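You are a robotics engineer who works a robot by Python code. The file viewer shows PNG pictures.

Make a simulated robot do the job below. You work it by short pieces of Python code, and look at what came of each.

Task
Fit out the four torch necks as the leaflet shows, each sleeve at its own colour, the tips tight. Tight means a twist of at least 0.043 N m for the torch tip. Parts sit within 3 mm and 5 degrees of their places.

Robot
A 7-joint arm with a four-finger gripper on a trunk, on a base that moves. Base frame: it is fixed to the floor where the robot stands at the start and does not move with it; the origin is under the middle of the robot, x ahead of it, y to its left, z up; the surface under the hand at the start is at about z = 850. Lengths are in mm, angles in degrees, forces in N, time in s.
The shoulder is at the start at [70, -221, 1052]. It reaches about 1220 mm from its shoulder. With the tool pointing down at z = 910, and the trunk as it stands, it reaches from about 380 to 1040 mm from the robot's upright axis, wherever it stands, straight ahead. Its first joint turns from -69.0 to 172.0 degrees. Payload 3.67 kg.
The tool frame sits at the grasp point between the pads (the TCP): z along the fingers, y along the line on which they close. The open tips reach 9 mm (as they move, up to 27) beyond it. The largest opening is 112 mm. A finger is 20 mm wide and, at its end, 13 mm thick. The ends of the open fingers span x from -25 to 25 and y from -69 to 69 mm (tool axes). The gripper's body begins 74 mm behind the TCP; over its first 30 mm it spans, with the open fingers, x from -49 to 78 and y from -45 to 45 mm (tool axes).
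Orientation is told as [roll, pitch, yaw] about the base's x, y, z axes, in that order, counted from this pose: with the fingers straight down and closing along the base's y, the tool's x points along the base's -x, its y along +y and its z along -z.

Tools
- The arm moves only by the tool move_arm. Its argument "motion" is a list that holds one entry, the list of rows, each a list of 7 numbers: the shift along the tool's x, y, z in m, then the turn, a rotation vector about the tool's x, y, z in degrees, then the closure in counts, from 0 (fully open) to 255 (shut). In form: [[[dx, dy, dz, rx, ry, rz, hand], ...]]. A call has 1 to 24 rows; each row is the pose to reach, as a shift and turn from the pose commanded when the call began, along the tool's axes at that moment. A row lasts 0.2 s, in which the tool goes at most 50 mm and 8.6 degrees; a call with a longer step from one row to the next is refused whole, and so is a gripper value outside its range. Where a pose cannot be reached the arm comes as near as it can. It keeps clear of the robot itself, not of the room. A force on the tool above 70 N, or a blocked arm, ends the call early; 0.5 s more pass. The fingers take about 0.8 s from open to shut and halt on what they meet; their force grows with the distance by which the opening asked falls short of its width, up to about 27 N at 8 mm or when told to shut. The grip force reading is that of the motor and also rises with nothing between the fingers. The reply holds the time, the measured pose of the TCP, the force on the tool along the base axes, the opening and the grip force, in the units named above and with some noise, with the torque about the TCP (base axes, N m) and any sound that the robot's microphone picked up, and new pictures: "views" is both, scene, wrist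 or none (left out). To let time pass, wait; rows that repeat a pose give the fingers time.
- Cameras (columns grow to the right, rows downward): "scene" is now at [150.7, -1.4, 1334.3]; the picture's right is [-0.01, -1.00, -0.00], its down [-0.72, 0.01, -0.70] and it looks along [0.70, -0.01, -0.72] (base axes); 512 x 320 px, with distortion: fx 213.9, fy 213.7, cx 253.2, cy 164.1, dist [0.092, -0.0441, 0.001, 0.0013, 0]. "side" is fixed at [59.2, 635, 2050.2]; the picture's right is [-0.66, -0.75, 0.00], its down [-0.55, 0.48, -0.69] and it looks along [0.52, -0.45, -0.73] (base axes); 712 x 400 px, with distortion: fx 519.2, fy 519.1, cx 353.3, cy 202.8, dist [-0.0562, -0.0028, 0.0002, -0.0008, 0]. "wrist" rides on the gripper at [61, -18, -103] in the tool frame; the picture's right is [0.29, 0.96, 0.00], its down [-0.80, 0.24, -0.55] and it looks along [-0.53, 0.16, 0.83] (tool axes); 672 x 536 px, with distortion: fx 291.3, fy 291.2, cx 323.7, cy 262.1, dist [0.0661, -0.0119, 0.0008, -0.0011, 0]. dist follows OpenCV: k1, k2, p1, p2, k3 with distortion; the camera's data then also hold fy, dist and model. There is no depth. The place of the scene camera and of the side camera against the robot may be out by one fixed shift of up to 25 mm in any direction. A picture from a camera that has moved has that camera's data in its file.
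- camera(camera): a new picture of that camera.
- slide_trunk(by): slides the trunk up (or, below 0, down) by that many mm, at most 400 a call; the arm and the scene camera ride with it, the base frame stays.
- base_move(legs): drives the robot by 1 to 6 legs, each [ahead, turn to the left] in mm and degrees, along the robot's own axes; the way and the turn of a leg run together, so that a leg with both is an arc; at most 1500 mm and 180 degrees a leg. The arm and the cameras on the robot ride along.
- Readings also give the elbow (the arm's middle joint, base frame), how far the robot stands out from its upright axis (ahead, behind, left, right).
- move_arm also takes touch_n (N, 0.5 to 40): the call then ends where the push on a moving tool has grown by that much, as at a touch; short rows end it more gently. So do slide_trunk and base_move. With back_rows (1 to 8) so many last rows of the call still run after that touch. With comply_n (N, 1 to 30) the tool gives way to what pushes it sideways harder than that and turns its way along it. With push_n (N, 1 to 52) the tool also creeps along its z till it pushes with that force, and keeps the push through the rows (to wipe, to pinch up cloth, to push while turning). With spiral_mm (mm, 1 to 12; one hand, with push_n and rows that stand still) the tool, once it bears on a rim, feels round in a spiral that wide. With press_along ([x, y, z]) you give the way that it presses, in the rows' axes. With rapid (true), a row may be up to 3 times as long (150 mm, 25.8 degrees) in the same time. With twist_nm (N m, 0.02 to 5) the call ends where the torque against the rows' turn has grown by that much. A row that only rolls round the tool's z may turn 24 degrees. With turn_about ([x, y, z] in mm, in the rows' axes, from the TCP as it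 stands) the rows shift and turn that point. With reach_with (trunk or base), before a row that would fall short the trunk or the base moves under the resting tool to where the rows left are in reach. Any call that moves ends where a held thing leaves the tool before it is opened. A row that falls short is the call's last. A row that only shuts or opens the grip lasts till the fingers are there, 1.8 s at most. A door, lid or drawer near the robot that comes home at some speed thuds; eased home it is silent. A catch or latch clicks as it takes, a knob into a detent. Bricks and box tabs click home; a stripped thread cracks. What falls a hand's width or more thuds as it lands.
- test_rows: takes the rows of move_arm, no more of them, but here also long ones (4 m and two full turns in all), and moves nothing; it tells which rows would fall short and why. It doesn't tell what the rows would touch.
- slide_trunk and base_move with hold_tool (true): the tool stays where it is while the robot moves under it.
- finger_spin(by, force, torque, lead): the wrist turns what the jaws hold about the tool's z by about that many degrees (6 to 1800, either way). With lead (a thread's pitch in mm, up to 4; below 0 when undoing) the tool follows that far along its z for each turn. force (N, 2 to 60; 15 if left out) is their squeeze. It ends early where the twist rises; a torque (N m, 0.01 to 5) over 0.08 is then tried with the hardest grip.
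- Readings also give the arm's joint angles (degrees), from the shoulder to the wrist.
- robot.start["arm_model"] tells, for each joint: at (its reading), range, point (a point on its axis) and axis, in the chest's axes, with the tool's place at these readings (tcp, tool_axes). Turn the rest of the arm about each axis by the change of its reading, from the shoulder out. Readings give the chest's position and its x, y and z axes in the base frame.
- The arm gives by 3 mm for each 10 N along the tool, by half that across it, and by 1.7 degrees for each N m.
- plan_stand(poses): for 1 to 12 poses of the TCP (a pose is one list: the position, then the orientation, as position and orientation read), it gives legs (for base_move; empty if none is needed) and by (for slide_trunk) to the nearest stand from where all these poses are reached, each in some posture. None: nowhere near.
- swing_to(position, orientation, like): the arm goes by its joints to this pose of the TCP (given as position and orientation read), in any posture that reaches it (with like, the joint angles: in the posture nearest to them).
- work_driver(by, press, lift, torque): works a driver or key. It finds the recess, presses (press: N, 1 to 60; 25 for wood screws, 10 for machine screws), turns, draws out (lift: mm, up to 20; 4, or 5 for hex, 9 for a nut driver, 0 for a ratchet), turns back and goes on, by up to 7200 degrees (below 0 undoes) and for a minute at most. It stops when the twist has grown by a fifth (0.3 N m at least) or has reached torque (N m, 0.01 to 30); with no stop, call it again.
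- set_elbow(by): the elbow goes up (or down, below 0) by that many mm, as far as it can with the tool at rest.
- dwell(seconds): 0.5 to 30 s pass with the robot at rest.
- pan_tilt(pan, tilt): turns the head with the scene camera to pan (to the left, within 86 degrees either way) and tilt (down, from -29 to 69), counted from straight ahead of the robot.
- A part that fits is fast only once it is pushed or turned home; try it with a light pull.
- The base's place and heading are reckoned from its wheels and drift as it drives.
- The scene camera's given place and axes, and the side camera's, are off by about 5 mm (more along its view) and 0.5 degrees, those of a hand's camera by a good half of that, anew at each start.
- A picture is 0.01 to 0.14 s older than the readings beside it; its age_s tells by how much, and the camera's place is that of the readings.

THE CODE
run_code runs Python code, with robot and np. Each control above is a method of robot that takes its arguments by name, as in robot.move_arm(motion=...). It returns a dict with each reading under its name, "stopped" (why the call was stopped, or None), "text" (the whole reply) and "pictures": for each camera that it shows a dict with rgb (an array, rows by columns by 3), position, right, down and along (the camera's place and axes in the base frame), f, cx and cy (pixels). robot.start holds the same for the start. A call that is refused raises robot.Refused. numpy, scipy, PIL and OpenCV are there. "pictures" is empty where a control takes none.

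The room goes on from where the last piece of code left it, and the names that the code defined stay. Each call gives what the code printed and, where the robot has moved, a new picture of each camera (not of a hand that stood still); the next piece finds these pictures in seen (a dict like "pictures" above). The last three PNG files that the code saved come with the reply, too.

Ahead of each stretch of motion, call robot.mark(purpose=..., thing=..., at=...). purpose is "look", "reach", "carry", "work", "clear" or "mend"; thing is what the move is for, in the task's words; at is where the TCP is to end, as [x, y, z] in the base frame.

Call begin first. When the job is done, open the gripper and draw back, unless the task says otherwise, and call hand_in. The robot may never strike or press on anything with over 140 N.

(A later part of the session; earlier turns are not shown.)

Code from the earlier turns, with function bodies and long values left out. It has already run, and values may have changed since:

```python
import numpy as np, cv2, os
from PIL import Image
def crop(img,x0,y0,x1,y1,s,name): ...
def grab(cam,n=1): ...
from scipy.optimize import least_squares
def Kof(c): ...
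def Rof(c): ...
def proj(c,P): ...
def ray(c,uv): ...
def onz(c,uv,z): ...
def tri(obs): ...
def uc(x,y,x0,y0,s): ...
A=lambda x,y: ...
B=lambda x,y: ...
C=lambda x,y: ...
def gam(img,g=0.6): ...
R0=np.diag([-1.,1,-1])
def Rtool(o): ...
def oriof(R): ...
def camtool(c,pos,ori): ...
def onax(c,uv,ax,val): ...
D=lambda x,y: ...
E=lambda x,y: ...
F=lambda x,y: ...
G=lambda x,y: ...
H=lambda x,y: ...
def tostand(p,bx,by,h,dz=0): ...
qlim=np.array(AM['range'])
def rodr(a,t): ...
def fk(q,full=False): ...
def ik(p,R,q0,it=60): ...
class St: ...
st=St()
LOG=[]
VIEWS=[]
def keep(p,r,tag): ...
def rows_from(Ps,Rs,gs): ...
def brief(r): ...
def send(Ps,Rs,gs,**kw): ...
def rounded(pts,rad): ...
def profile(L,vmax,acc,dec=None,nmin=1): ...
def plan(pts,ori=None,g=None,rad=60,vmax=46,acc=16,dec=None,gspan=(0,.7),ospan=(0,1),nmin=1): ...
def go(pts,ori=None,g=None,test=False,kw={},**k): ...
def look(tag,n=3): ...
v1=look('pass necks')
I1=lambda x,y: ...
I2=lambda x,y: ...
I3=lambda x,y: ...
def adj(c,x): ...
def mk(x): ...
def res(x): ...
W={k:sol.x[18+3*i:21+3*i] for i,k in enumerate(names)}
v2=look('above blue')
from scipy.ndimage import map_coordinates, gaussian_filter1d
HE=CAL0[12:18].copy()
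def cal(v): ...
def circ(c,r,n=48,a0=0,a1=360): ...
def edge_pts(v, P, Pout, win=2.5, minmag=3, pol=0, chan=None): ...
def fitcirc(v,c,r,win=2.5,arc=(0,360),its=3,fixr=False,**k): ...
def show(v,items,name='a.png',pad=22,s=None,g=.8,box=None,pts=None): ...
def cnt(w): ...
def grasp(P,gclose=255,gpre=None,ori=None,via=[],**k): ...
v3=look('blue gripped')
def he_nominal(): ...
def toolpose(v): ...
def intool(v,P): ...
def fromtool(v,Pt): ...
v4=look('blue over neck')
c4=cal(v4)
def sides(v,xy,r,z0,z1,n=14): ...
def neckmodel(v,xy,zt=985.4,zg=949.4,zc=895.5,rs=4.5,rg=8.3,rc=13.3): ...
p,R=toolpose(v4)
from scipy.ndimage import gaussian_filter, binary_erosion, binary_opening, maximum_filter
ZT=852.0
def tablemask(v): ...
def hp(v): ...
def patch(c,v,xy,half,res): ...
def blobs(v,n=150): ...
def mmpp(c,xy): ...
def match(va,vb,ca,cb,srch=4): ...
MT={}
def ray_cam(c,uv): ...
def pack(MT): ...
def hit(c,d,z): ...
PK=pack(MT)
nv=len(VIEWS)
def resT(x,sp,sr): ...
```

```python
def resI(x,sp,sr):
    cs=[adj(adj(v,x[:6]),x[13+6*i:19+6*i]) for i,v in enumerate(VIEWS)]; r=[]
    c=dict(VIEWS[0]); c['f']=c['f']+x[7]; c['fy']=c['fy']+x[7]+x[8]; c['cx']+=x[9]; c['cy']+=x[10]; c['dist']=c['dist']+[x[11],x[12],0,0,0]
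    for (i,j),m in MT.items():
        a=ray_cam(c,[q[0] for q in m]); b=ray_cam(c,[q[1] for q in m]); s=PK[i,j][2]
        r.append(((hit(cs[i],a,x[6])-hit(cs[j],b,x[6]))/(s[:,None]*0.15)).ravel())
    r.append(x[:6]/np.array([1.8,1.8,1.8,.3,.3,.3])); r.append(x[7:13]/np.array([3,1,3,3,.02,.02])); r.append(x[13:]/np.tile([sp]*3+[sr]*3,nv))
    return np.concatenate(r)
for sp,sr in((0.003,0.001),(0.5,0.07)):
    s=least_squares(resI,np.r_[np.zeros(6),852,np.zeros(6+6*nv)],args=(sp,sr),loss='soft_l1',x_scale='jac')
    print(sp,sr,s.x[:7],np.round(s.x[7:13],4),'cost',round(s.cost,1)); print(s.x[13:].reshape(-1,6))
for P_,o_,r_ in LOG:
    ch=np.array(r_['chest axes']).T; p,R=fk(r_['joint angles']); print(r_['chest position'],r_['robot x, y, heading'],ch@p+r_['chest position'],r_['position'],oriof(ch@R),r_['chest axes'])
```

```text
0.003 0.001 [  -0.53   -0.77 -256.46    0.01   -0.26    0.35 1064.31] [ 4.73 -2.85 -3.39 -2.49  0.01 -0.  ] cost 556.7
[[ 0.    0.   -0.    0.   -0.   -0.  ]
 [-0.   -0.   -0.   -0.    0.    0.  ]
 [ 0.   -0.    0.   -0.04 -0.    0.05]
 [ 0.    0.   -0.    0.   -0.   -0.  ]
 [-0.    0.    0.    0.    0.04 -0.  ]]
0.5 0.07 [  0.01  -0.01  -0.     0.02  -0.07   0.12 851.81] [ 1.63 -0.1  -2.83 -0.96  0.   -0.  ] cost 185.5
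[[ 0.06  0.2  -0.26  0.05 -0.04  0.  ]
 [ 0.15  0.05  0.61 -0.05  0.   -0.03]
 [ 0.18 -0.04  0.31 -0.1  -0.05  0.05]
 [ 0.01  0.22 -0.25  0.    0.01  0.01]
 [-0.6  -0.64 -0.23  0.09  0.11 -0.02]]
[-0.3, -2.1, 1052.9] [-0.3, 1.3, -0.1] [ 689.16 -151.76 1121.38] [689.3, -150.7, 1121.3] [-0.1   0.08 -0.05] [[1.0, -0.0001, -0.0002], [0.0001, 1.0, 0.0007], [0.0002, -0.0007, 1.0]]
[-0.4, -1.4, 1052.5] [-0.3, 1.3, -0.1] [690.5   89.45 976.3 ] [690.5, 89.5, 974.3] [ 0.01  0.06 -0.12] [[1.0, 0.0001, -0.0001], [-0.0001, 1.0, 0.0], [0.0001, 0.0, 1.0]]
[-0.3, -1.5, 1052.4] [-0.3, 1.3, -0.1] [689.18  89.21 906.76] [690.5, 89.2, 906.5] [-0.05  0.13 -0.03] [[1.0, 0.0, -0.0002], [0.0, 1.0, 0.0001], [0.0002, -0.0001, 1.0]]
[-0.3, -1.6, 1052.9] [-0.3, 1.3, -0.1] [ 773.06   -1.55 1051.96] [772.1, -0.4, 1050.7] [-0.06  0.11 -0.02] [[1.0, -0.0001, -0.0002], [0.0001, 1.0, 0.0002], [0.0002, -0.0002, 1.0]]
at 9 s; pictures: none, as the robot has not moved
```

```python
FN=['fx','fy','phi','pitch','zb','zc','zg','zt','rc','rg','rs','rm','l0','l1','lw']
FX=dict(fx=759.9,fy=-118.5,phi=-6.25,pitch=79.6,zb=885.5,zc=894,zg=947,zt=985.4,rc=13.6,rg=8.4,rs=4.6,rm=3.0,l0=-38.5,l1=-19,lw=30)
def neckxy(F,i):
    a=np.radians(F['phi']); s=(1.5-i)*F['pitch']; return np.array([F['fx']-np.sin(a)*s,F['fy']+np.cos(a)*s])
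LABCH=[(-.8,0,.8),(.9,-.5,-.5),(.6,.3,-.9),(-.6,.8,-.3)]  # label colour minus grey
def fixcurves(F,v,which=None):
    a=np.radians(F['phi']); ex=np.array([np.cos(a),np.sin(a),0]); ey=np.array([-np.sin(a),np.cos(a),0]); out=[]
    for i in range(4):
        xy=neckxy(F,i); o=np.r_[xy,F['zb']]; t=np.linspace(-.9,.9,14)[:,None]; t2=np.linspace(.15,.85,6)[:,None]; ch=-np.array(LABCH[i])
        for l,sg in((F['l0'],-1),(F['l1'],1)):
            P=o+ex*l+ey*t*F['lw']; out.append(('lab',i,P,P+sg*ex*.5,ch))
        for sg in(-1,1):
            P=o+ex*(F['l0']+t2*(F['l1']-F['l0']))+ey*sg*F['lw']; out.append(('lab',i,P,P+sg*ey*.5,ch))
        d=v['position'][:2]-xy; an=np.degrees(np.arctan2(d[1],d[0]))
        cc=lambda z,r,a0,a1,n:(circ(np.r_[xy,z],r,n,an+a0,an+a1),circ(np.r_[xy,z],r+.5,n,an+a0,an+a1))
        out.append(('colb',i,*cc(F['zb'],F['rc'],-65,70,14),(.33,.33,.33)))
        out.append(('greyb',i,*cc(F['zc'],F['rg'],-65,70,12),(-.33,-.33,-.33)))
        out.append(('stemb',i,*cc(F['zg'],F['rs'],-60,70,9),(-.3,0,1)))
        out.append(('mouth',i,*cc(F['zt'],F['rm'],-90,100,12),(.5,.5,0)))
        for P,Po in sides(v,xy,F['rs'],F['zg']+3,F['zt']-3,10): out.append(('stem',i,P,Po,(-.7,-.1,.8)))
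    return [c for c in out if which is None or which(c[0],c[1])]
def handmask(v):
    if '_hm' not in v:
        im=cv2.GaussianBlur(v['rgb'],(0,0),1).astype(np.float32); r,g,b=im[...,0],im[...,1],im[...,2]
        teal=(g>r*1.35)&(b>r*1.2)&(b>g*0.75)&(b<g*1.02)&(g>25)
        teal=binary_opening(teal,iterations=2); m=np.zeros(teal.shape,np.uint8)
        ys,xs=np.nonzero(teal)
        for sel,anch in ((xs<325,[(105,350),(235,350),(235,400),(0,440)]),(xs>=325,[(470,400),(600,440),(400,410)])):
            p=np.c_[xs[sel],ys[sel]]
            if len(p)<10: continue
            sg=-1 if anch[0][0]<300 else 1
            p=np.r_[p,p+[sg*32,0],p[p[:,1]>p[:,1].min()+35]+[sg*(60 if v['w']<80 else 105),-15],anch]
            cv2.fillConvexPoly(m,cv2.convexHull(p.astype(np.int32)),1)
        cv2.fillPoly(m,[np.array([(0,425),(100,350),(130,320),(215,315),(245,358),(470,395),(520,378),(570,410),(672,520),(672,536),(0,536)],np.int32)],1)
        v['_hm']=cv2.dilate(m,np.ones((5,5),np.uint8))>0
    return v['_hm']
def measure(c,v,curves,win=2.5,minmag=4,usemask=True):
    # returns per curve: indices, edge points, normals
    if '_sp' not in v:
        from scipy.ndimage import spline_filter
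        v['_sp']=[spline_filter(v['rgb'][...,k].astype(np.float32),3,output=np.float32) for k in range(3)]
    hm=handmask(v); out=[]; s=np.arange(-win-1,win+1.01,0.1)
    for cv_ in curves:
        P,Po,ch=cv_[2:5]
        if ((P-c['position'])@c['along']).min()<30: out.append(None); continue
        u=proj(c,P); t=np.gradient(u,axis=0); n=np.c_[t[:,1],-t[:,0]]; n/=np.linalg.norm(n,axis=1)[:,None]+1e-9
        n*=np.sign(((proj(c,Po)-u)*n).sum(1))[:,None]
        ok=(u[:,0]>5)&(u[:,0]<666)&(u[:,1]>5)&(u[:,1]<530)&(((P-c['position'])/np.linalg.norm(P-c['position'],axis=1)[:,None])@c['along']>0.55)
        if not ok.any(): out.append(None); continue
        xy=u[:,None,:]+s[None,:,None]*n[:,None,:]
        pr=np.stack([map_coordinates(v['_sp'][k],[xy[...,1],xy[...,0]],order=3,prefilter=False,mode='nearest') for k in range(3)],-1)
        g=gaussian_filter1d(pr,4,axis=1,order=1)*10
        m=np.linalg.norm(g,axis=-1)/1.73 if ch is None else np.maximum(g@np.array(ch,float),0)
        m[:,np.abs(s)>win]=0; i=m.argmax(1); ok&=(m.max(1)>minmag)&(np.abs(s[i])<win-.15)
        e=u+s[i][:,None]*n
        if usemask: ok&=~hm[np.clip(e[:,1].round().astype(int),0,535),np.clip(e[:,0].round().astype(int),0,671)]
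        out.append((np.nonzero(ok)[0],e[ok],n[ok]) if ok.sum()>=2 else None)
    return out
def edgeres(c,curves,ms):
    Ps=[cv_[2][m[0]] for cv_,m in zip(curves,ms) if m is not None]
    if not Ps: return np.zeros(0)
    e=np.concatenate([m[1] for m in ms if m is not None]); n=np.concatenate([m[2] for m in ms if m is not None])
    return ((proj(c,np.concatenate(Ps))-e)*n).sum(1)
x=np.r_[HE,852,[FX[k] for k in FN],np.zeros(6*nv)]; nf=len(FN)
def unp(x): return dict(zip(FN,x[7:7+nf])),[adj(adj(v,x[:6]),x[7+nf+6*i:13+nf+6*i]) for i,v in enumerate(VIEWS)]
def resB(x,MS):
    F,cs=unp(x); r=[]
    for (i,j),(a,b,s) in PK.items(): r.append(((hit(cs[i],a,x[6])-hit(cs[j],b,x[6]))/(s[:,None]*0.15)).ravel())
    for c,ms in zip(cs,MS): r.append(edgeres(c,fixcurves(F,c),ms)/0.35)
    r.append(x[:6]/np.array([1.8,1.8,1.8,.3,.3,.3])); r.append(x[7+nf:]/np.tile([.5]*3+[.07]*3,nv))
    return np.concatenate(r)
for win in (4,3,2,1.5):
    F,cs=unp(x); MS=[measure(c,v,fixcurves(F,c),win) for c,v in zip(cs,VIEWS)]
    s=least_squares(resB,x,args=(MS,),loss='soft_l1',x_scale='jac',max_nfev=12); x=s.x
F,cs=unp(x); print(x[:7],{k:round(float(v),2) for k,v in F.items()}); print(x[7+nf:].reshape(-1,6))
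for c,ms in zip(cs,MS): r=edgeres(c,fixcurves(F,c),ms); print(len(r),np.median(np.abs(r)) if len(r) else 0)
show(cs[4],[q[2] for q in fixcurves(F,cs[4])],'a.png',box=(0,0,400,200),s=3,pts=np.concatenate([m[1] for m in MS[4] if m]))
show(cs[1],[q[2] for q in fixcurves(F,cs[1])],'b.png',box=(180,100,480,300),s=4,pts=np.concatenate([m[1] for m in MS[1] if m]))
```

```text
[  0.01  -0.01  -0.01  -0.09  -0.05   0.04 850.29] {'fx': 759.55, 'fy': -119.2, 'phi': -6.08, 'pitch': 79.81, 'zb': 885.63, 'zc': 887.8, 'zg': 949.89, 'zt': 983.68, 'rc': 13.89, 'rg': 6.66, 'rs': 4.7, 'rm': 3.06, 'l0': -37.92, 'l1': -18.95, 'lw': 29.99}
[[ 0.26  0.12 -0.12  0.07 -0.06  0.03]
 [-0.04  0.08  0.51 -0.01 -0.02 -0.04]
 [ 0.57  0.06  0.14 -0.15 -0.03  0.05]
 [-0.11 -0.45 -0.26 -0.03  0.03  0.01]
 [-1.18  0.07 -0.15  0.06  0.1  -0.04]]
61 0.11286341562986714
380 0.09872966350849394
63 0.10383240316888358
32 0.11068713714598591
269 0.09881379951264098
at 9 s; pictures: a.png, b.png
```

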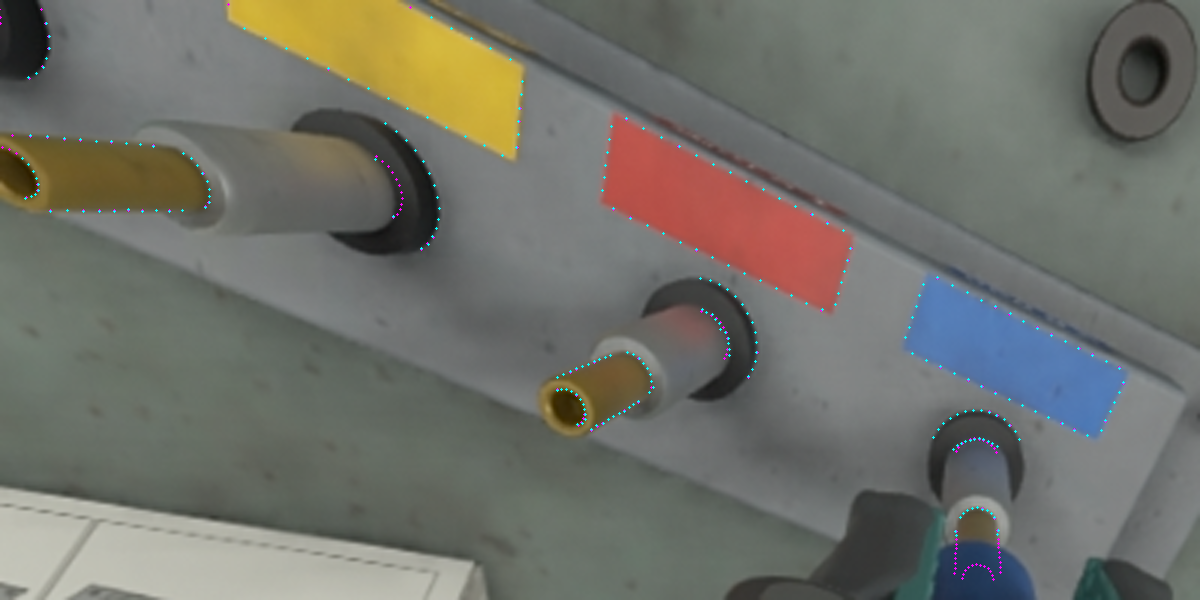

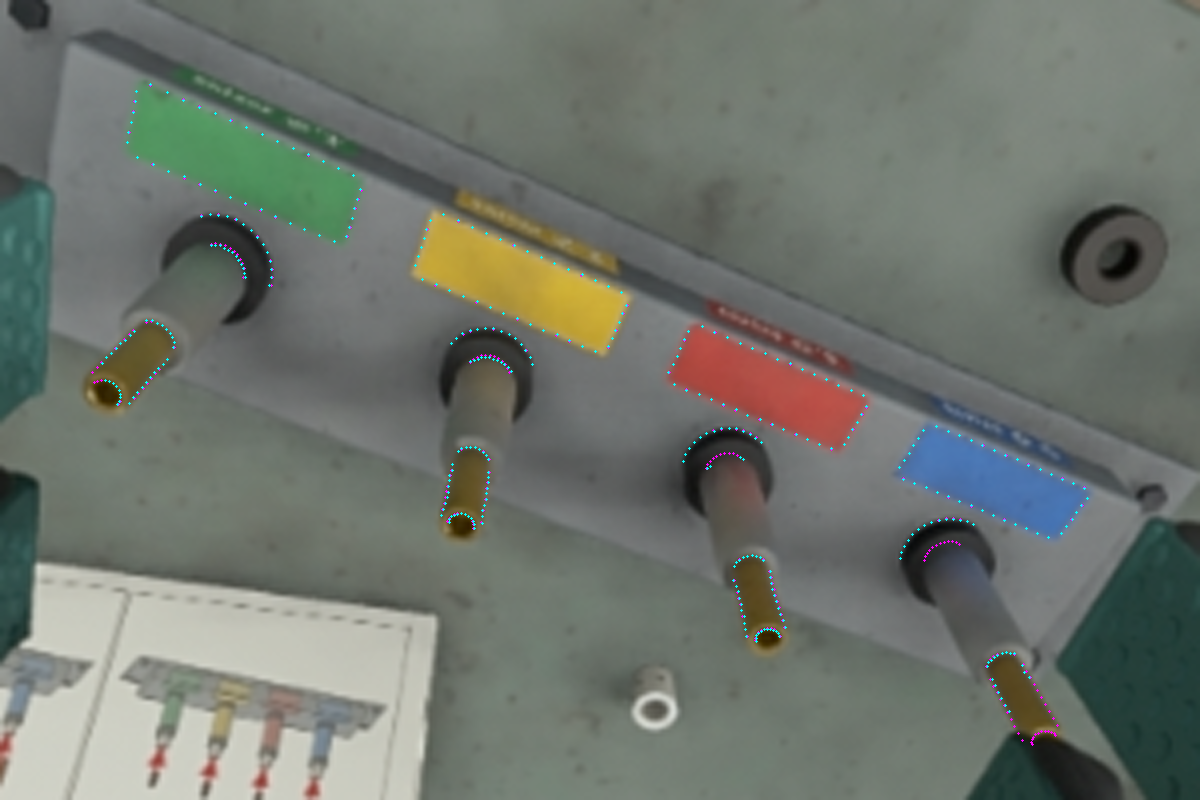

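```python
HE=x[:6].copy(); ZT=float(x[6]); FX=dict(F)
for i,v in enumerate(VIEWS): v['d']=x[7+nf+6*i:13+nf+6*i].copy()
def cal(v):
    c=adj(adj(v,HE),v.get('d',np.zeros(6))); return c
def tpose(v): return toolpose(adj(v,v.get('d',np.zeros(6))))
def ang_to(c,xy):
    d=c['position'][:2]-np.array(xy[:2]); return np.degrees(np.arctan2(d[1],d[0]))
def tubecurves(c,p,z0,z1,ro,ri,ch=None,inner=True):
    an=ang_to(c,p); xy=np.array(p[:2]); cc=lambda z,r,a0,a1,n:(circ(np.r_[xy,z],r,n,an+a0,an+a1),circ(np.r_[xy,z],r+.5,n,an+a0,an+a1))
    out=[('bot',0,*cc(z0,ro,-70,75,16),ch),('top',0,*cc(z1,ro,105,260,18),ch)]
    if inner: out.append(('in',0,*cc(z1,ri,-80,85,16),None))
    if z1-z0>14: out+=[('side',0,P,Po,ch) for P,Po in sides(c,xy,ro,z0+2,z1-2,10)]
    return out
def fittube(vs,p,h,ro,ri,free=(1,1,1,1,1),wins=(3,2,1.5),z0=None,usemask=True,ch=None):
    x0=np.array([p[0],p[1],h,ro,ri],float); fr=np.array(free,bool); z0=ZT if z0 is None else z0; cs=[cal(v) for v in vs]
    def full(y): z=x0.copy(); z[fr]=y; return z
    cur=lambda c,z:tubecurves(c,z[:2],z0,z0+z[2],z[3],z[4],ch)
    y=x0[fr]
    for w in wins:
        MS=[measure(c,v,cur(c,full(y)),w,usemask=usemask) for c,v in zip(cs,vs)]
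        s=least_squares(lambda y:np.concatenate([edgeres(c,cur(c,full(y)),m) for c,m in zip(cs,MS)]),y,loss='cauchy',f_scale=.3); y=s.x
    return full(y),len(s.fun),float(np.median(np.abs(s.fun)))
v0=VIEWS[0]
print('blue',fittube([v0,v1,v2],W['blu'],54,12.3,9.2,usemask=False))
print('k3',fittube([v1,v2,v3,v4],W['k3'],11,13.4,6))
print('k4',fittube([v0,v1],W['k4'],11,13.4,6))
print('w4',fittube([v0,v1],W['w4'],19,8,5.1))
print('w3',fittube([v1,v2],W['w3'],19,8,5.1,usemask=False))
print('n1',fittube([v2,v4],W['n1'],49,11.5,8,usemask=False))
print('n2',fittube([v1,v2,v4],W['n2'],49,11.5,8,usemask=False))
def toolcam(v):
    p,R=tpose(v); c=dict(cal(v)); Rf=R0@R.T   # frame: tool turned upright, origin at TCP
    c['position']=Rf@(c['position']-p)
    for k in('right','down','along'): c[k]=Rf@c[k]
    return c
def fitheld(v,zb,zt,ro,ri,wins=(3,2,1.5),fixz=True,name=None,ch=None):
    c=toolcam(v)
    def cur(y):
        q=tubecurves(c,y[:2],zb+y[4],zt+y[4],ro,ri,ch)
        return [(a,b,P+np.c_[np.outer((zt-P[:,2])/(zt-zb),y[2:4]),0*P[:,0]],Po+np.c_[np.outer((zt-P[:,2])/(zt-zb),y[2:4]),0*P[:,0]],h) for a,b,P,Po,h in q]
    y=np.zeros(5)
    for w in wins:
        ms=measure(c,v,cur(y),w,minmag=2,usemask=False)
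        s=least_squares(lambda y:np.r_[edgeres(c,cur(y),ms),y[4]*(10 if fixz else .1),y[2:4]*.1],y,loss='cauchy',f_scale=.3); y=s.x
    if name: show(c|{'rgb':v['rgb']},[q[2] for q in cur(y)],name,pts=np.concatenate([m[1] for m in ms if m]),g=.55)
    return y,len(s.fun),float(np.median(np.abs(s.fun)))
p3_,_=tpose(v3); print('tcp at grasp',p3_)
for v in (v3,v4): print(fitheld(v,ZT-p3_[2],ZT+54.5-p3_[2],12.3,9.2,name='a.png'))
p,R=tpose(v4); print('tool',p,oriof(R),'neck',neckxy(FX,0))
```

```text
blue (array([689.33,  89.09,  53.96,  12.36,   9.5 ]), 179, 0.1031931740676019)
k3 (array([675.98,  15.25,  12.14,  13.35,   6.74]), 189, 0.11018890711068853)
k4 (array([ 724.25, -447.38,   12.33,   13.14,    6.2 ]), 96, 0.16230651013239267)
w4 (array([ 740.12, -380.55,   20.47,    7.88,    5.69]), 107, 0.18552852848902562)
w3 (array([868.57, -64.26,  23.3 ,   5.88,   7.72]), 106, 0.2829975719624038)
code18:3: RuntimeWarning: invalid value encountered in arccos
  d=np.array(xy[:2])-v['position'][:2]; D_=np.linalg.norm(d); d/=D_; a=np.arccos(r/D_); out=[]
n1 (array([853.98, 403.52,  48.02,  11.57,   4.74]), 127, 0.1896971981133965)
n2 (array([855.13, 181.43,  49.8 ,  11.44,   7.55]), 128, 0.20904278286886568)
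tcp at grasp [690.09  89.   906.46]
(array([-0.33,  0.13,  0.28, -0.13,  0.01]), 60, 0.19991337856870364)
(array([-0.35,  0.1 ,  0.38, -0.04,  0.01]), 58, 0.20255389353404735)
tool [ 773.68   -1.12 1050.95] [-0.01  0.21  0.08] neck [772.22  -0.15]
at 9 s; pictures: a.png
```

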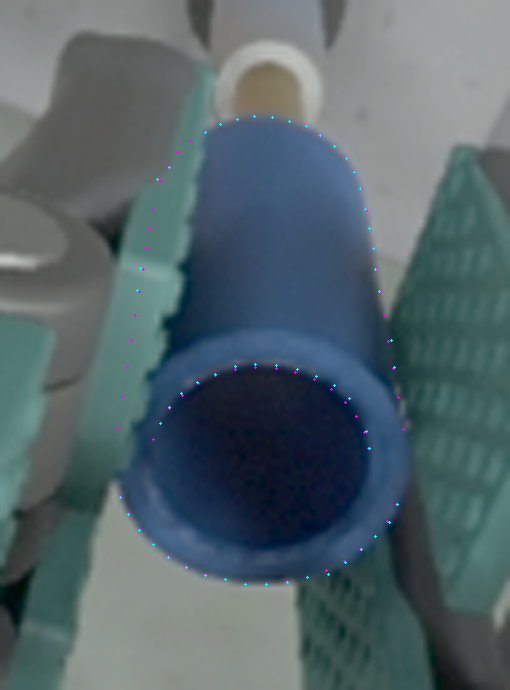

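```python
def localize(v,which=None,wins=(3.5,2,1.5),sp=.7,sr=.07,extra=None,verbose=True):
    d=v.get('d',np.zeros(6)).copy(); wh=which or (lambda n,i:n!='greyb')
    mkc=lambda d:adj(adj(v,HE),d)
    cur=lambda c:fixcurves(FX,c,wh)+(extra(c) if extra else [])
    for w in wins:
        c=mkc(d); cu=cur(c); ms=measure(c,v,cu,w)
        s=least_squares(lambda d:np.r_[edgeres(mkc(d),cu,ms)/.35,d/np.array([sp]*3+[sr]*3)],d,loss='soft_l1',x_scale='jac'); d=s.x
    v['d']=d; p,R=tpose(v); r=s.fun[:-6]*.35
    if verbose: print('loc n',len(r),'med',round(float(np.median(np.abs(r))),2),'d',d,'tool',p,oriof(R),'tool-cmd',p-v['cmdP'])
    v['_ms']=ms; return p,R
r=go([(771.8,0.4,1011)],vmax=25,acc=12,dec=8)
v5=look('blue over tube'); localize(v5)
c=cal(v5); show(c,[q[2] for q in fixcurves(FX,c)],'a.png',box=(100,0,450,300),s=3,pts=np.concatenate([m[1] for m in v5['_ms'] if m]))
```

```text
t 10.4 pos [772.7, 1.4, 1012.6] ori [0.0, 0.1, 0.0] F [-0.1, -0.1, -0.6] T [-0.01, 0.04, 0.02] w 23.0 ff 26.8 stop None
   cmd [ 771.8    0.4 1011. ] [0. 0. 0.] q [146.8, -5.7, 19.0, 90.0, -6.8, -57.1, 22.7] elbow [379.6, -158.5, 1466.0]
   >> joints allow a turn about the tool's z of: [40.0, -230.0]
loc n 188 med 0.1 d [-0.91  0.26 -0.53  0.03 -0.04 -0.  ] tool [ 772.3    -0.25 1012.86] [0.01 0.23 0.08] tool-cmd [ 0.5  -0.65  1.86]
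at 10 s; pictures: scene, wrist, side, a.png
```

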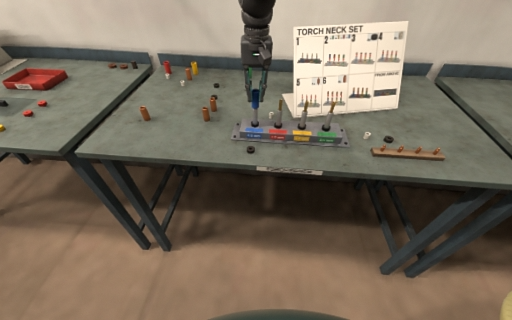

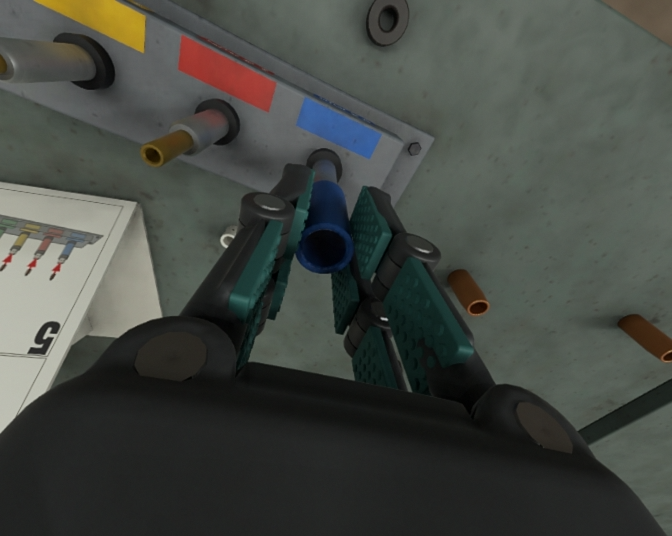

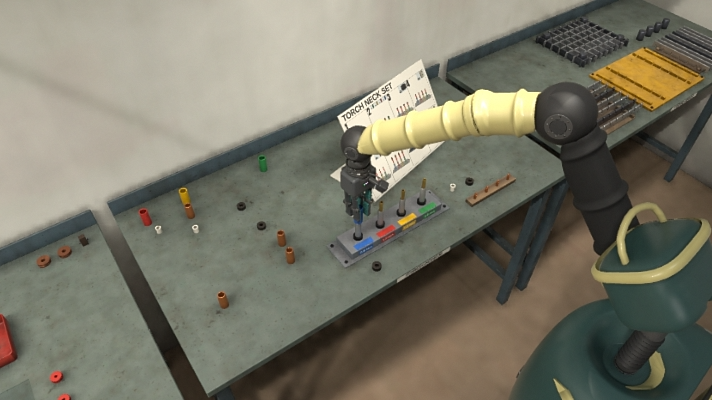

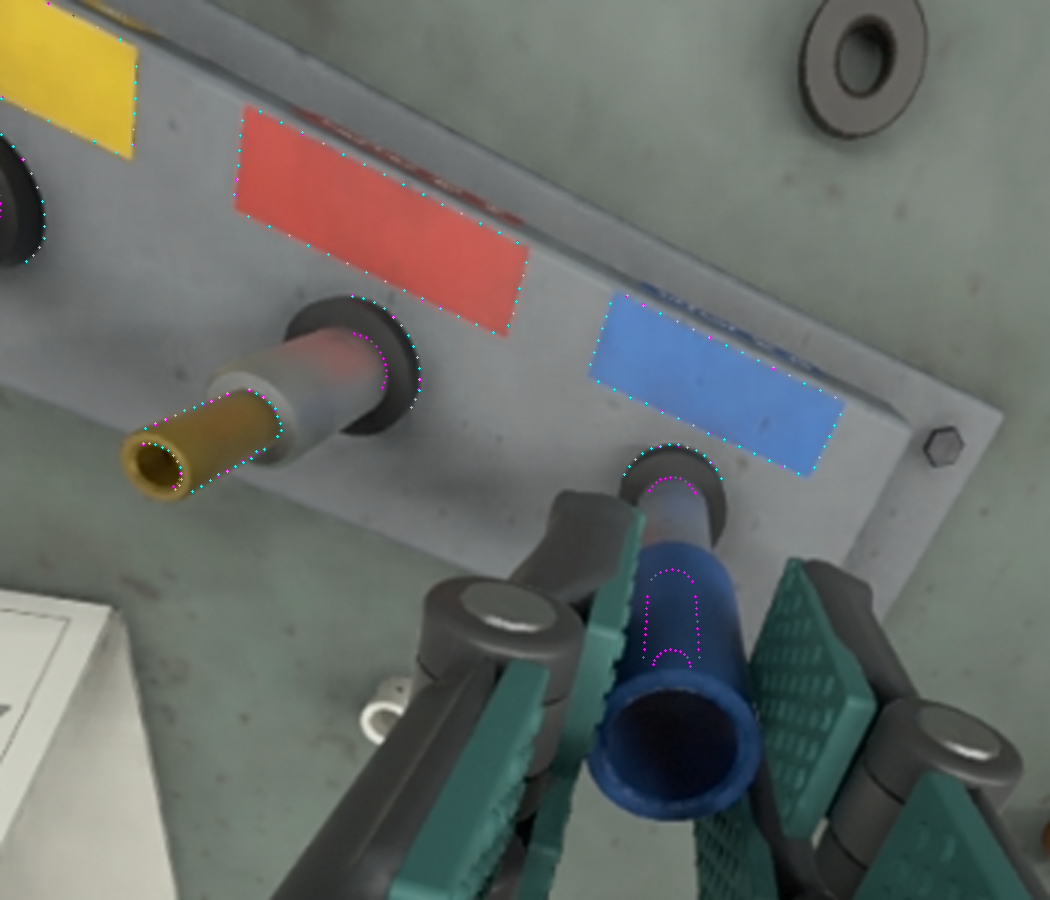

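```python
def lower(dz,dxy=(0,0),touch=5,step=5,**kw):
    n=int(min(24,max(2,np.ceil(abs(dz)/step)))); P0=st.P.copy()
    Ps=[P0+[dxy[0]*min(1,(i+1)/1),dxy[1]*min(1,(i+1)/1),-dz*(i+1)/n] for i in range(n)]
    return send(Ps,[st.R]*n,[st.g]*n,touch_n=touch,**kw)
r=lower(64,touch=5)
v6=look('blue seated'); localize(v6)
p,R=tpose(v6); print('sleeve bottom z',p[2]-56.2)
```

```text
t 13.7 pos [772.1, 0.6, 951.2] ori [0.0, 0.1, 0.0] F [0.5, -0.1, 2.4] T [0.0, -0.01, 0.0] w 23.0 ff 26.6 stop stopped in row 13: the force on the tool changed by as much as was asked; the commanded pose now lies on the row's line, as far along as the tool got
   cmd [772.1   0.6 951.2] [0.  0.1 0. ] q [143.3, -6.3, 18.4, 92.2, -7.7, -51.5, 23.4] elbow [400.5, -151.9, 1443.7]
   >> joints allow a turn about the tool's z of: [40.0, -230.0]
   >> stopped in row 13: the force on the tool changed by as much as was asked; the commanded pose now lies on the row's line, as far along as the tool got
loc n 197 med 0.1 d [ 0.27  0.47  0.16 -0.09  0.03  0.  ] tool [772.46  -0.74 950.85] [0.03 0.19 0.08] tool-cmd [ 0.36 -1.34 -0.35]
sleeve bottom z 894.6460880380384
at 14 s; pictures: scene, wrist, side
```

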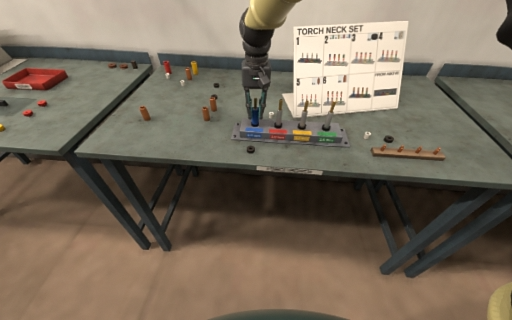

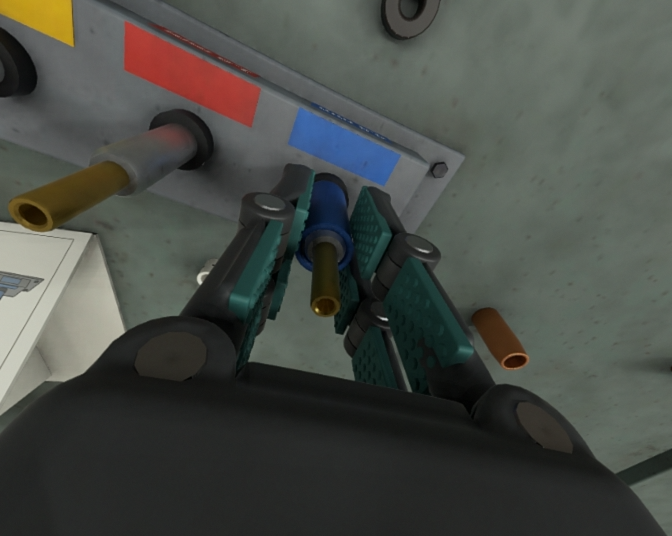

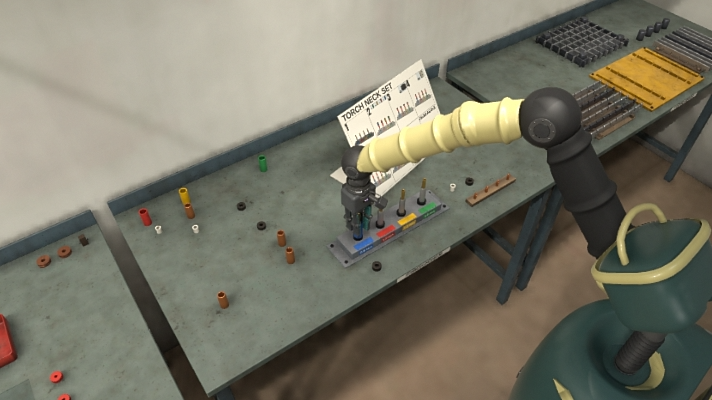

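```python
st.P=np.array([771.8,0.4,951.0]); st.R=R0.copy()
def send(Ps,Rs,gs,**kw):
    rows=rows_from(Ps,Rs,gs); P0=st.P.copy()
    r=robot.move_arm(motion=[rows],**kw)
    st.last=r; st.g=gs[-1]
    if r['stopped']:
        import re
        m=re.search(r'row (\d+)',r['stopped']); k=int(m.group(1))-1 if m else len(Ps)-1
        if 'touch_n' in kw and "row's line" in r['stopped']:
            a=np.array(P0 if k==0 else Ps[k-1]); b=np.array(Ps[k]); d=(b-a)/max(np.linalg.norm(b-a),1e-6)
            st.P=a+d*((np.array(r['position'])-a)@d); st.R=Rs[k]; st.g=gs[k]
        else: st.P=np.array(r['position'],float); st.R=Rtool(r['orientation']); st.g=gs[k]
    elif 'push_n' in kw or 'comply_n' in kw:
        st.P=np.array(r['position'],float); st.R=Rtool(r['orientation'])
    else: st.P=np.array(Ps[-1],float); st.R=Rs[-1]
    LOG.append((st.P.copy(),oriof(st.R),{k:v for k,v in r.items() if k!='pictures'})); brief(r); return r
tg={'red':(1262,430,906),'redup':(1250,425,1010),'grn':(1224,25,906),'grnup':(1215,25,1010),'w1':(1205,419,880),'k3':(676,15,878),'k3up':(690,15,1030),'n1':(854,404,900),'n1up':(850,400,1060),'nk1':(772,0,1060),'nk1lo':(772,0,950),'nk4':(747,-238,1060),'t4':(645,-542,905),'t4up':(645,-542,1030),'k4':(724,-447,878)}
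q0=np.array([146,-5,0,95,0,-55,0.])
for sh,h,dz in (((350,310),5,0),((350,310),5,70),((350,290),10,70)):
    c_,s_=np.cos(np.radians(h)),np.sin(np.radians(h)); b=np.array(sh)-[70*c_+221*s_,70*s_-221*c_]; print('base',b,h,dz)
    for k,p in tg.items():
        pp=tostand(list(p)+[0,0,0],b[0],b[1],h,dz); best=None
        for j2 in (-10,10,30):
            q,e=ik(np.array(pp[:3])-[0,0,1052.6],Rtool(pp[3:]),q0+[0,j2+5,0,0,0,0,0],80); mg=np.minimum(q-qlim[:,0],qlim[:,1]-q).min()
            if e<1 and(best is None or mg>best[0]): best=(mg,q)
        print('  ',k,None if best is None else (round(best[0]),np.round(best[1])), robot.plan_stand(poses=[pp])['text'].replace('\n',' '))
crop(gam(v6['rgb'],.6),270,150,390,330,6,'a.png')
```

```text
base [261.   524.06] 5 0
   red (23, array([121.,  -0.,   6.,  54.,  -5., -66.,  10.])) legs: [[150.0, 0.0]] by: 0.0
   redup (23, array([127.,   0.,   6.,  54.,  -5., -73.,  10.])) legs: [[150.0, 0.0]] by: 0.0
   grn (46, array([124.,  25.,  -2.,  55., -13., -67., -12.])) legs: [[150.0, 0.0]] by: 0.0
   grnup (41, array([129.,  20., -12.,  53.,  -3., -74., -17.])) legs: [[150.0, 0.0]] by: 0.0
   w1 (24, array([126.,   1.,   5.,  70.,  -5., -57.,  10.])) legs: [[75.0, 0.0]] by: 0.0
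   k3 (0, array([170.,  19., -44., 136., -17., -24., -26.])) legs: [] by: 0.0
   k3up (1, array([169.,  -2., -51., 130.,  14., -46., -55.])) legs: [] by: 0.0
   n1 (13, array([157.,  -1.,   6., 126.,  -3., -31.,  14.])) legs: [] by: 0.0
   n1up (0, array([170.,   9.,  11., 121., -13., -51.,  23.])) legs: [] by: 0.0
   nk1 (1, array([169.,   4., -43., 119.,   6., -51., -42.])) legs: [] by: 0.0
   nk1lo (0, array([170.,  18., -37., 124., -13., -38., -24.])) legs: [] by: 0.0
   nk4 (1, array([169.,  22., -55.,  98.,  -3., -58., -51.])) legs: [] by: 0.0
   t4 (2, array([168.,  57., -62.,  60., -13., -64., -64.])) legs: [[0.0, -90.0], [150.0, 0.0], [0.0, 90.0]] by: 0.0
   t4up (2, array([168.,  51., -65.,  54.,  -8., -74., -67.])) legs: [[0.0, -90.0], [150.0, 0.0], [0.0, 90.0]] by: 0.0
   k4 (1, array([169.,  53., -53.,  73., -22., -57., -50.])) legs: [[0.0, -90.0], [75.0, 0.0], [0.0, 90.0]] by: 0.0
base [261.   524.06] 5 70
   red (23, array([117.,  -0.,   5.,  55.,  -5., -62.,  10.])) legs: [[150.0, 0.0]] by: 0.0
   redup (23, array([124.,   0.,   6.,  57.,  -5., -67.,  10.])) legs: [[150.0, 0.0]] by: 0.0
   grn (48, array([119.,  25.,  -1.,  55., -12., -62., -12.])) legs: [[150.0, 0.0]] by: 0.0
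   grnup (43, array([127.,  22.,  -7.,  56.,  -8., -68., -14.])) legs: [[150.0, 0.0]] by: 0.0
   w1 (23, array([122.,   0.,   5.,  70.,  -5., -52.,  10.])) legs: [[75.0, 0.0]] by: 0.0
   k3 (8, array([162.,  24., -42., 136., -18., -15., -25.])) legs: [] by: 0.0
   k3up (0, array([170.,   7., -46., 133.,   5., -35., -46.])) legs: [] by: 0.0
   n1 (17, array([150.,  -5.,   3., 127.,   8., -23.,   4.])) legs: [] by: 0.0
   n1up (4, array([166.,   1.,   6., 124.,  -3., -41.,  14.])) legs: [] by: 0.0
   nk1 (1, array([169.,  12., -39., 122.,  -3., -42., -33.])) legs: [] by: 0.0
   nk1lo (6, array([164.,  22., -36., 125., -15., -30., -23.])) legs: [] by: 0.0
   nk4 (1, array([169.,  28., -53., 101.,  -9., -51., -46.])) legs: [] by: 0.0
   t4 (2, array([168.,  61., -61.,  60., -16., -60., -63.])) legs: [[0.0, -90.0], [150.0, 0.0], [0.0, 90.0]] by: 0.0
   t4up (2, array([168.,  54., -64.,  58., -10., -68., -66.])) legs: [[0.0, -90.0], [150.0, 0.0], [0.0, 90.0]] by: 0.0
   k4 (5, array([165.,  57., -52.,  74., -23., -52., -50.])) legs: [[0.0, -90.0], [75.0, 0.0], [0.0, 90.0]] by: 0.0
base [242.69 495.49] 10 70
   red (26, array([116.,   3.,   3.,  54.,  -5., -62.,  11.])) legs: [[150.0, 0.0]] by: 0.0
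   redup (26, array([124.,   3.,   3.,  56.,  -5., -68.,  11.])) legs: [[150.0, 0.0]] by: 0.0
   grn (49, array([121.,  26.,  -8.,  57.,  -7., -61., -14.])) legs: [[150.0, 0.0]] by: 0.0
   grnup (42, array([128.,  23., -14.,  58.,  -3., -67., -16.])) legs: [[150.0, 0.0]] by: 0.0
   w1 (26, array([122.,   3.,   2.,  69.,  -4., -53.,  11.])) legs: [[75.0, 0.0]] by: 0.0
   k3 (6, array([163.,  24., -46., 138., -18., -13., -23.])) legs: [] by: 0.0
   k3up (0, array([170.,   6., -50., 134.,   7., -35., -46.])) legs: [] by: 0.0
   n1 (18, array([149.,  -4.,   1., 126.,   8., -23.,   5.])) legs: [] by: 0.0
   n1up (5, array([165.,   1.,   3., 124.,  -3., -42.,  15.])) legs: [] by: 0.0
   nk1 (0, array([170.,  10., -43., 124.,  -1., -42., -34.])) legs: [] by: 0.0
   nk1lo (4, array([166.,  22., -39., 127., -14., -29., -21.])) legs: [] by: 0.0
   nk4 (1, array([169.,  26., -59., 103.,  -5., -49., -49.])) legs: [] by: 0.0
   t4 (1, array([169.,  58., -72.,  65.,  -6., -56., -67.])) legs: [[0.0, -45.0], [106.1, 0.0], [0.0, 45.0]] by: 0.0
   t4up (1, array([169.,  51., -74.,  63.,  -2., -66., -70.])) legs: [[0.0, -45.0], [106.1, 0.0], [0.0, 45.0]] by: 0.0
   k4 (1, array([169.,  55., -61.,  77., -18., -49., -52.])) legs: [[0.0, -90.0], [75.0, 0.0], [0.0, 90.0]] by: 0.0
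at 14 s; pictures: scene, wrist, side, a.png
```

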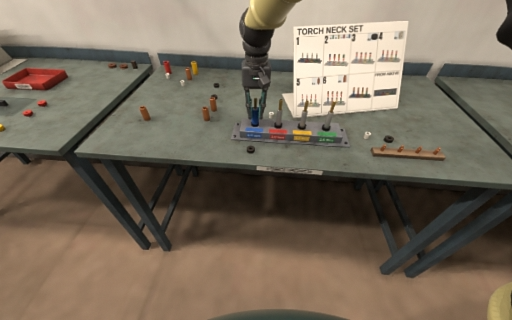

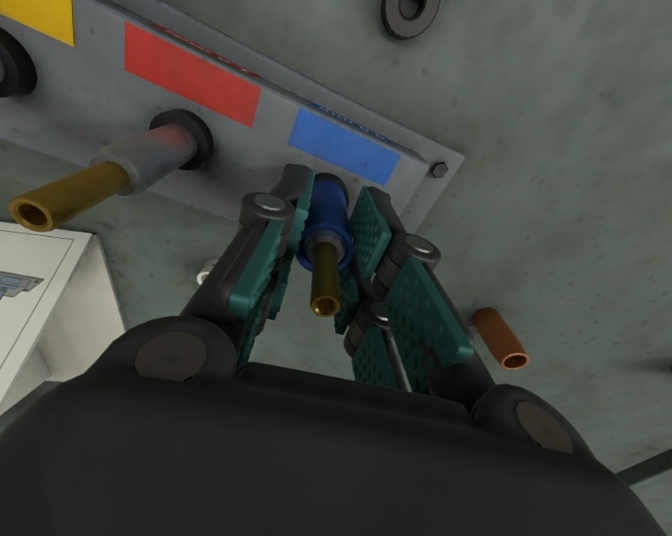

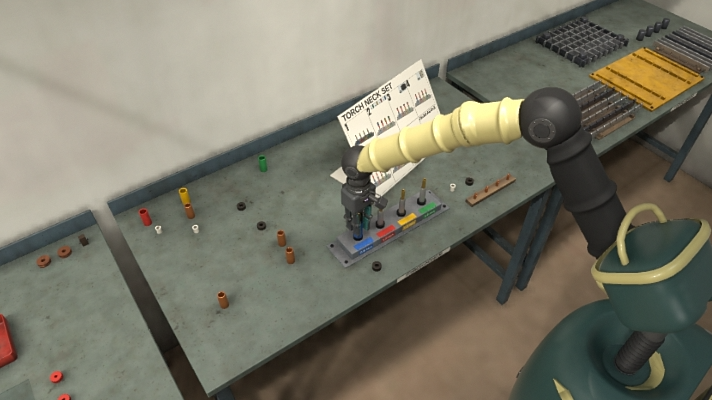

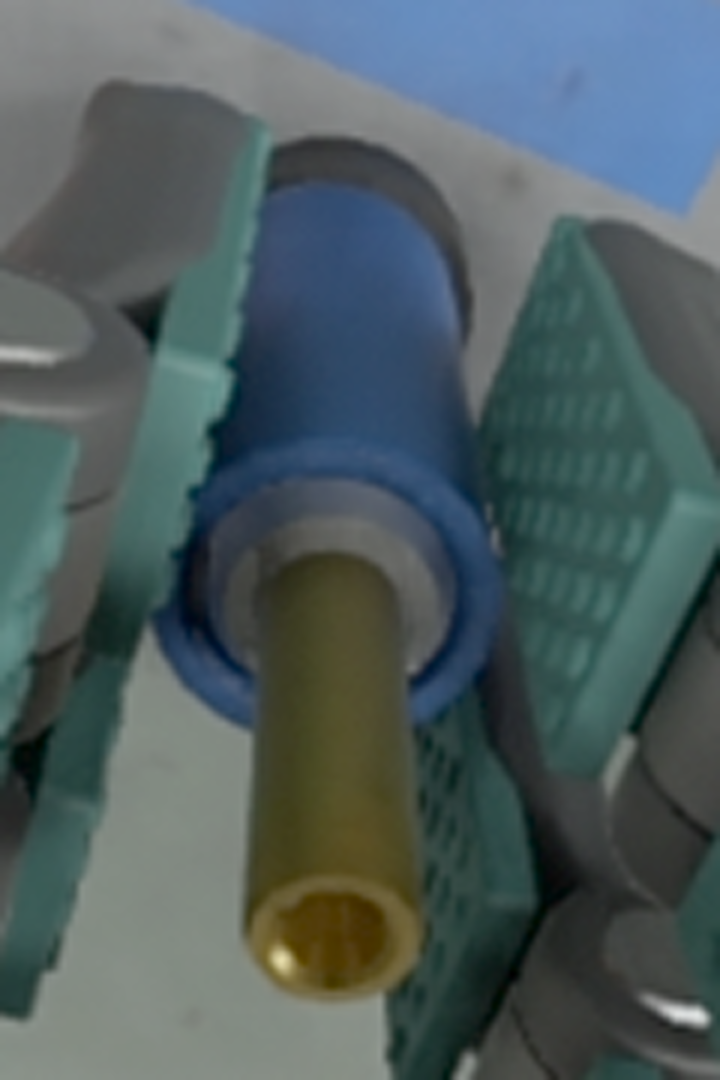

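```python
def release(w,pts,ori=None,g2=None,gspan=(.45,1),**k):
    g=cnt(w); st_g=st.g; st.g=g
    Ps,Rs,gs=plan(pts,ori,g2,gspan=gspan,**k); st.g=st_g
    Ps=[st.P.copy()]+Ps; Rs=[st.R]+Rs; gs=[g]+gs
    assert len(Ps)<=24,len(Ps)
    return send(Ps,Rs,gs)
robot.mark(purpose='clear',thing='blue sleeve',at=[600,-220,1110])
r=release(46,[(771.8,0.4,1100),(600,-220,1110)],rad=60)
robot.mark(purpose='look',thing='floor on the way to the far sleeves',at=[600,-220,1110])
r=robot.pan_tilt(pan=70,tilt=58)
Image.fromarray(cv2.resize(r['pictures']['scene']['rgb'],None,fx=2,fy=2,interpolation=cv2.INTER_CUBIC)).save('a.png')
```

```text
t 17.1 pos [597.8, -219.4, 1109.7] ori [0.0, 0.1, 0.0] F [0.1, 0.8, 0.1] T [0.01, 0.05, 0.01] w 44.5 ff 0.1 stop None
   cmd [ 600. -220. 1110.] [0. 0. 0.] q [169.6, 19.5, 15.0, 115.2, -24.4, -61.7, 24.4] elbow [193.8, -386.4, 1529.3]
   >> joints allow a turn about the tool's z of: [140.0, -230.0]
at 19 s; pictures: scene, wrist, side, a.png
```

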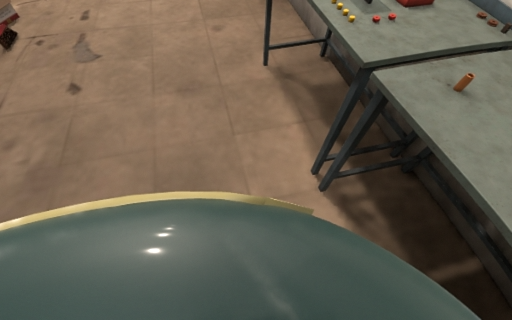

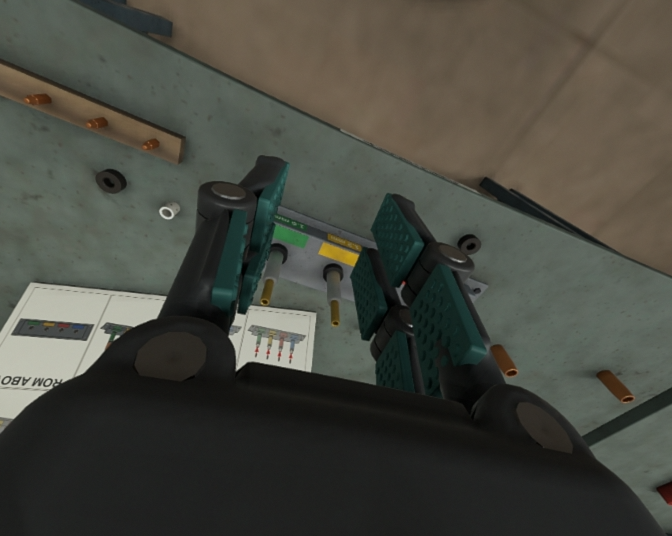

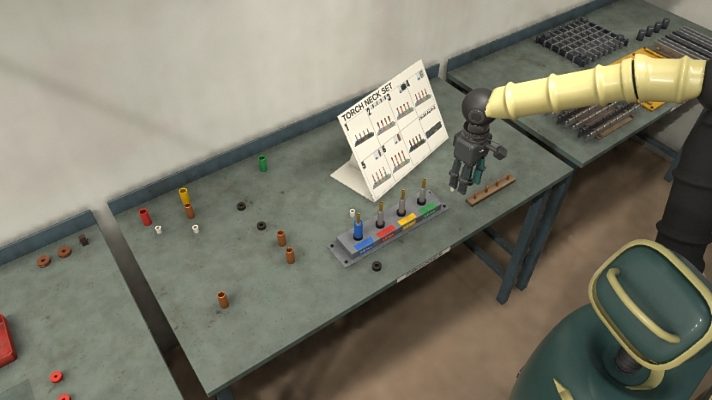

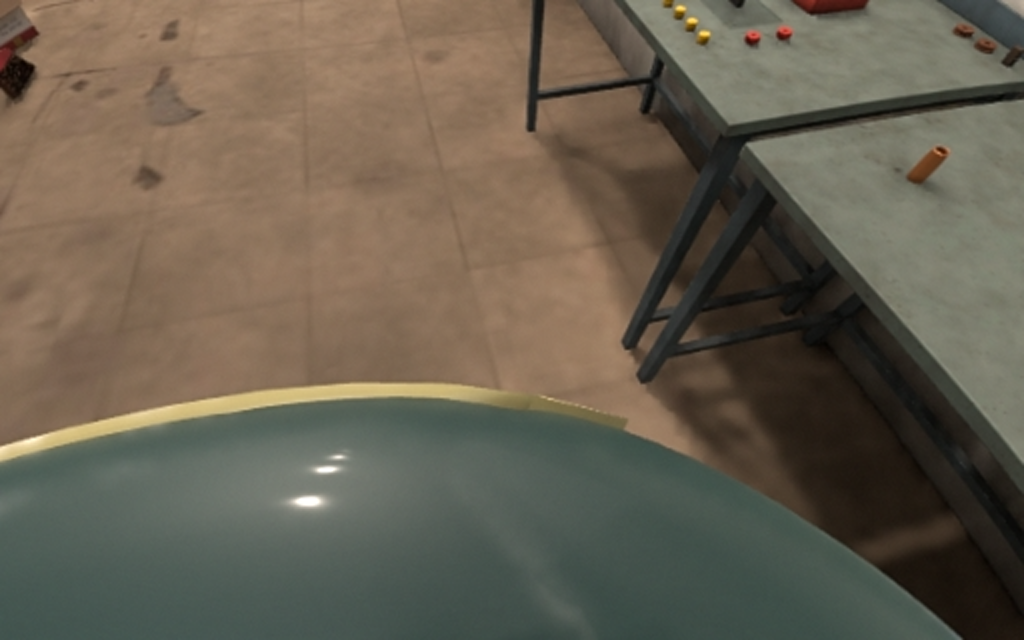

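```python
v7=look('before drive'); localize(v7)
sd1=grab('side',4)
robot.mark(purpose='reach',thing='red sleeve',at=[888,352,1200])
r=robot.slide_trunk(by=90); brief(r)
r=robot.base_move(legs=[[0,62.4],[585.5,0],[0,-57.4]]); brief(r); print(r['robot x, y, heading'],r['chest position'])
st.last=r; st.stand=1
r=robot.pan_tilt(pan=-35,tilt=45); st.last=r; brief(r)
sc1=grab('scene',4); sd2=grab('side',2)
```

```text
loc n 148 med 0.1 d [-0.58 -0.77  0.78 -0.01 -0.01 -0.  ] tool [ 599.18 -219.44 1108.38] [0.1  0.18 0.06] tool-cmd [-0.82  0.56 -1.62]
t 20.6 pos [600.3, -220.0, 1199.8] ori [0.1, 0.2, 0.0] F [-0.1, 0.5, -0.6] T [-0.01, 0.01, -0.01] w 44.5 ff 0.3 stop None
   cmd [ 600. -220. 1110.] [0. 0. 0.] q [169.5, 19.8, 15.2, 115.1, -24.7, -61.9, 24.6] elbow [194.7, -389.7, 1619.6]
t 29.2 pos [876.2, 355.7, 1200.2] ori [0.0, 0.1, 5.8] F [-0.4, 0.0, -0.1] T [-0.03, -0.02, -0.01] w 44.5 ff 0.1 stop None
   cmd [ 600. -220. 1110.] [0. 0. 0.] q [169.4, 20.1, 15.6, 115.1, -25.0, -62.1, 25.1] elbow [491.6, 146.8, 1615.8]
[256.0, 510.2, 6.0] [258.5, 512.3, 1140.6]
t 31.4 pos [876.2, 356.0, 1200.2] ori [0.0, 0.2, 5.8] F [0.4, 0.6, -0.3] T [-0.01, 0.03, -0.03] w 44.5 ff 0.0 stop None
   cmd [ 600. -220. 1110.] [0. 0. 0.] q [169.4, 20.1, 15.6, 115.1, -25.0, -62.1, 25.1] elbow [491.6, 146.8, 1615.8]
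at 31 s; pictures: scene, wrist, side
```

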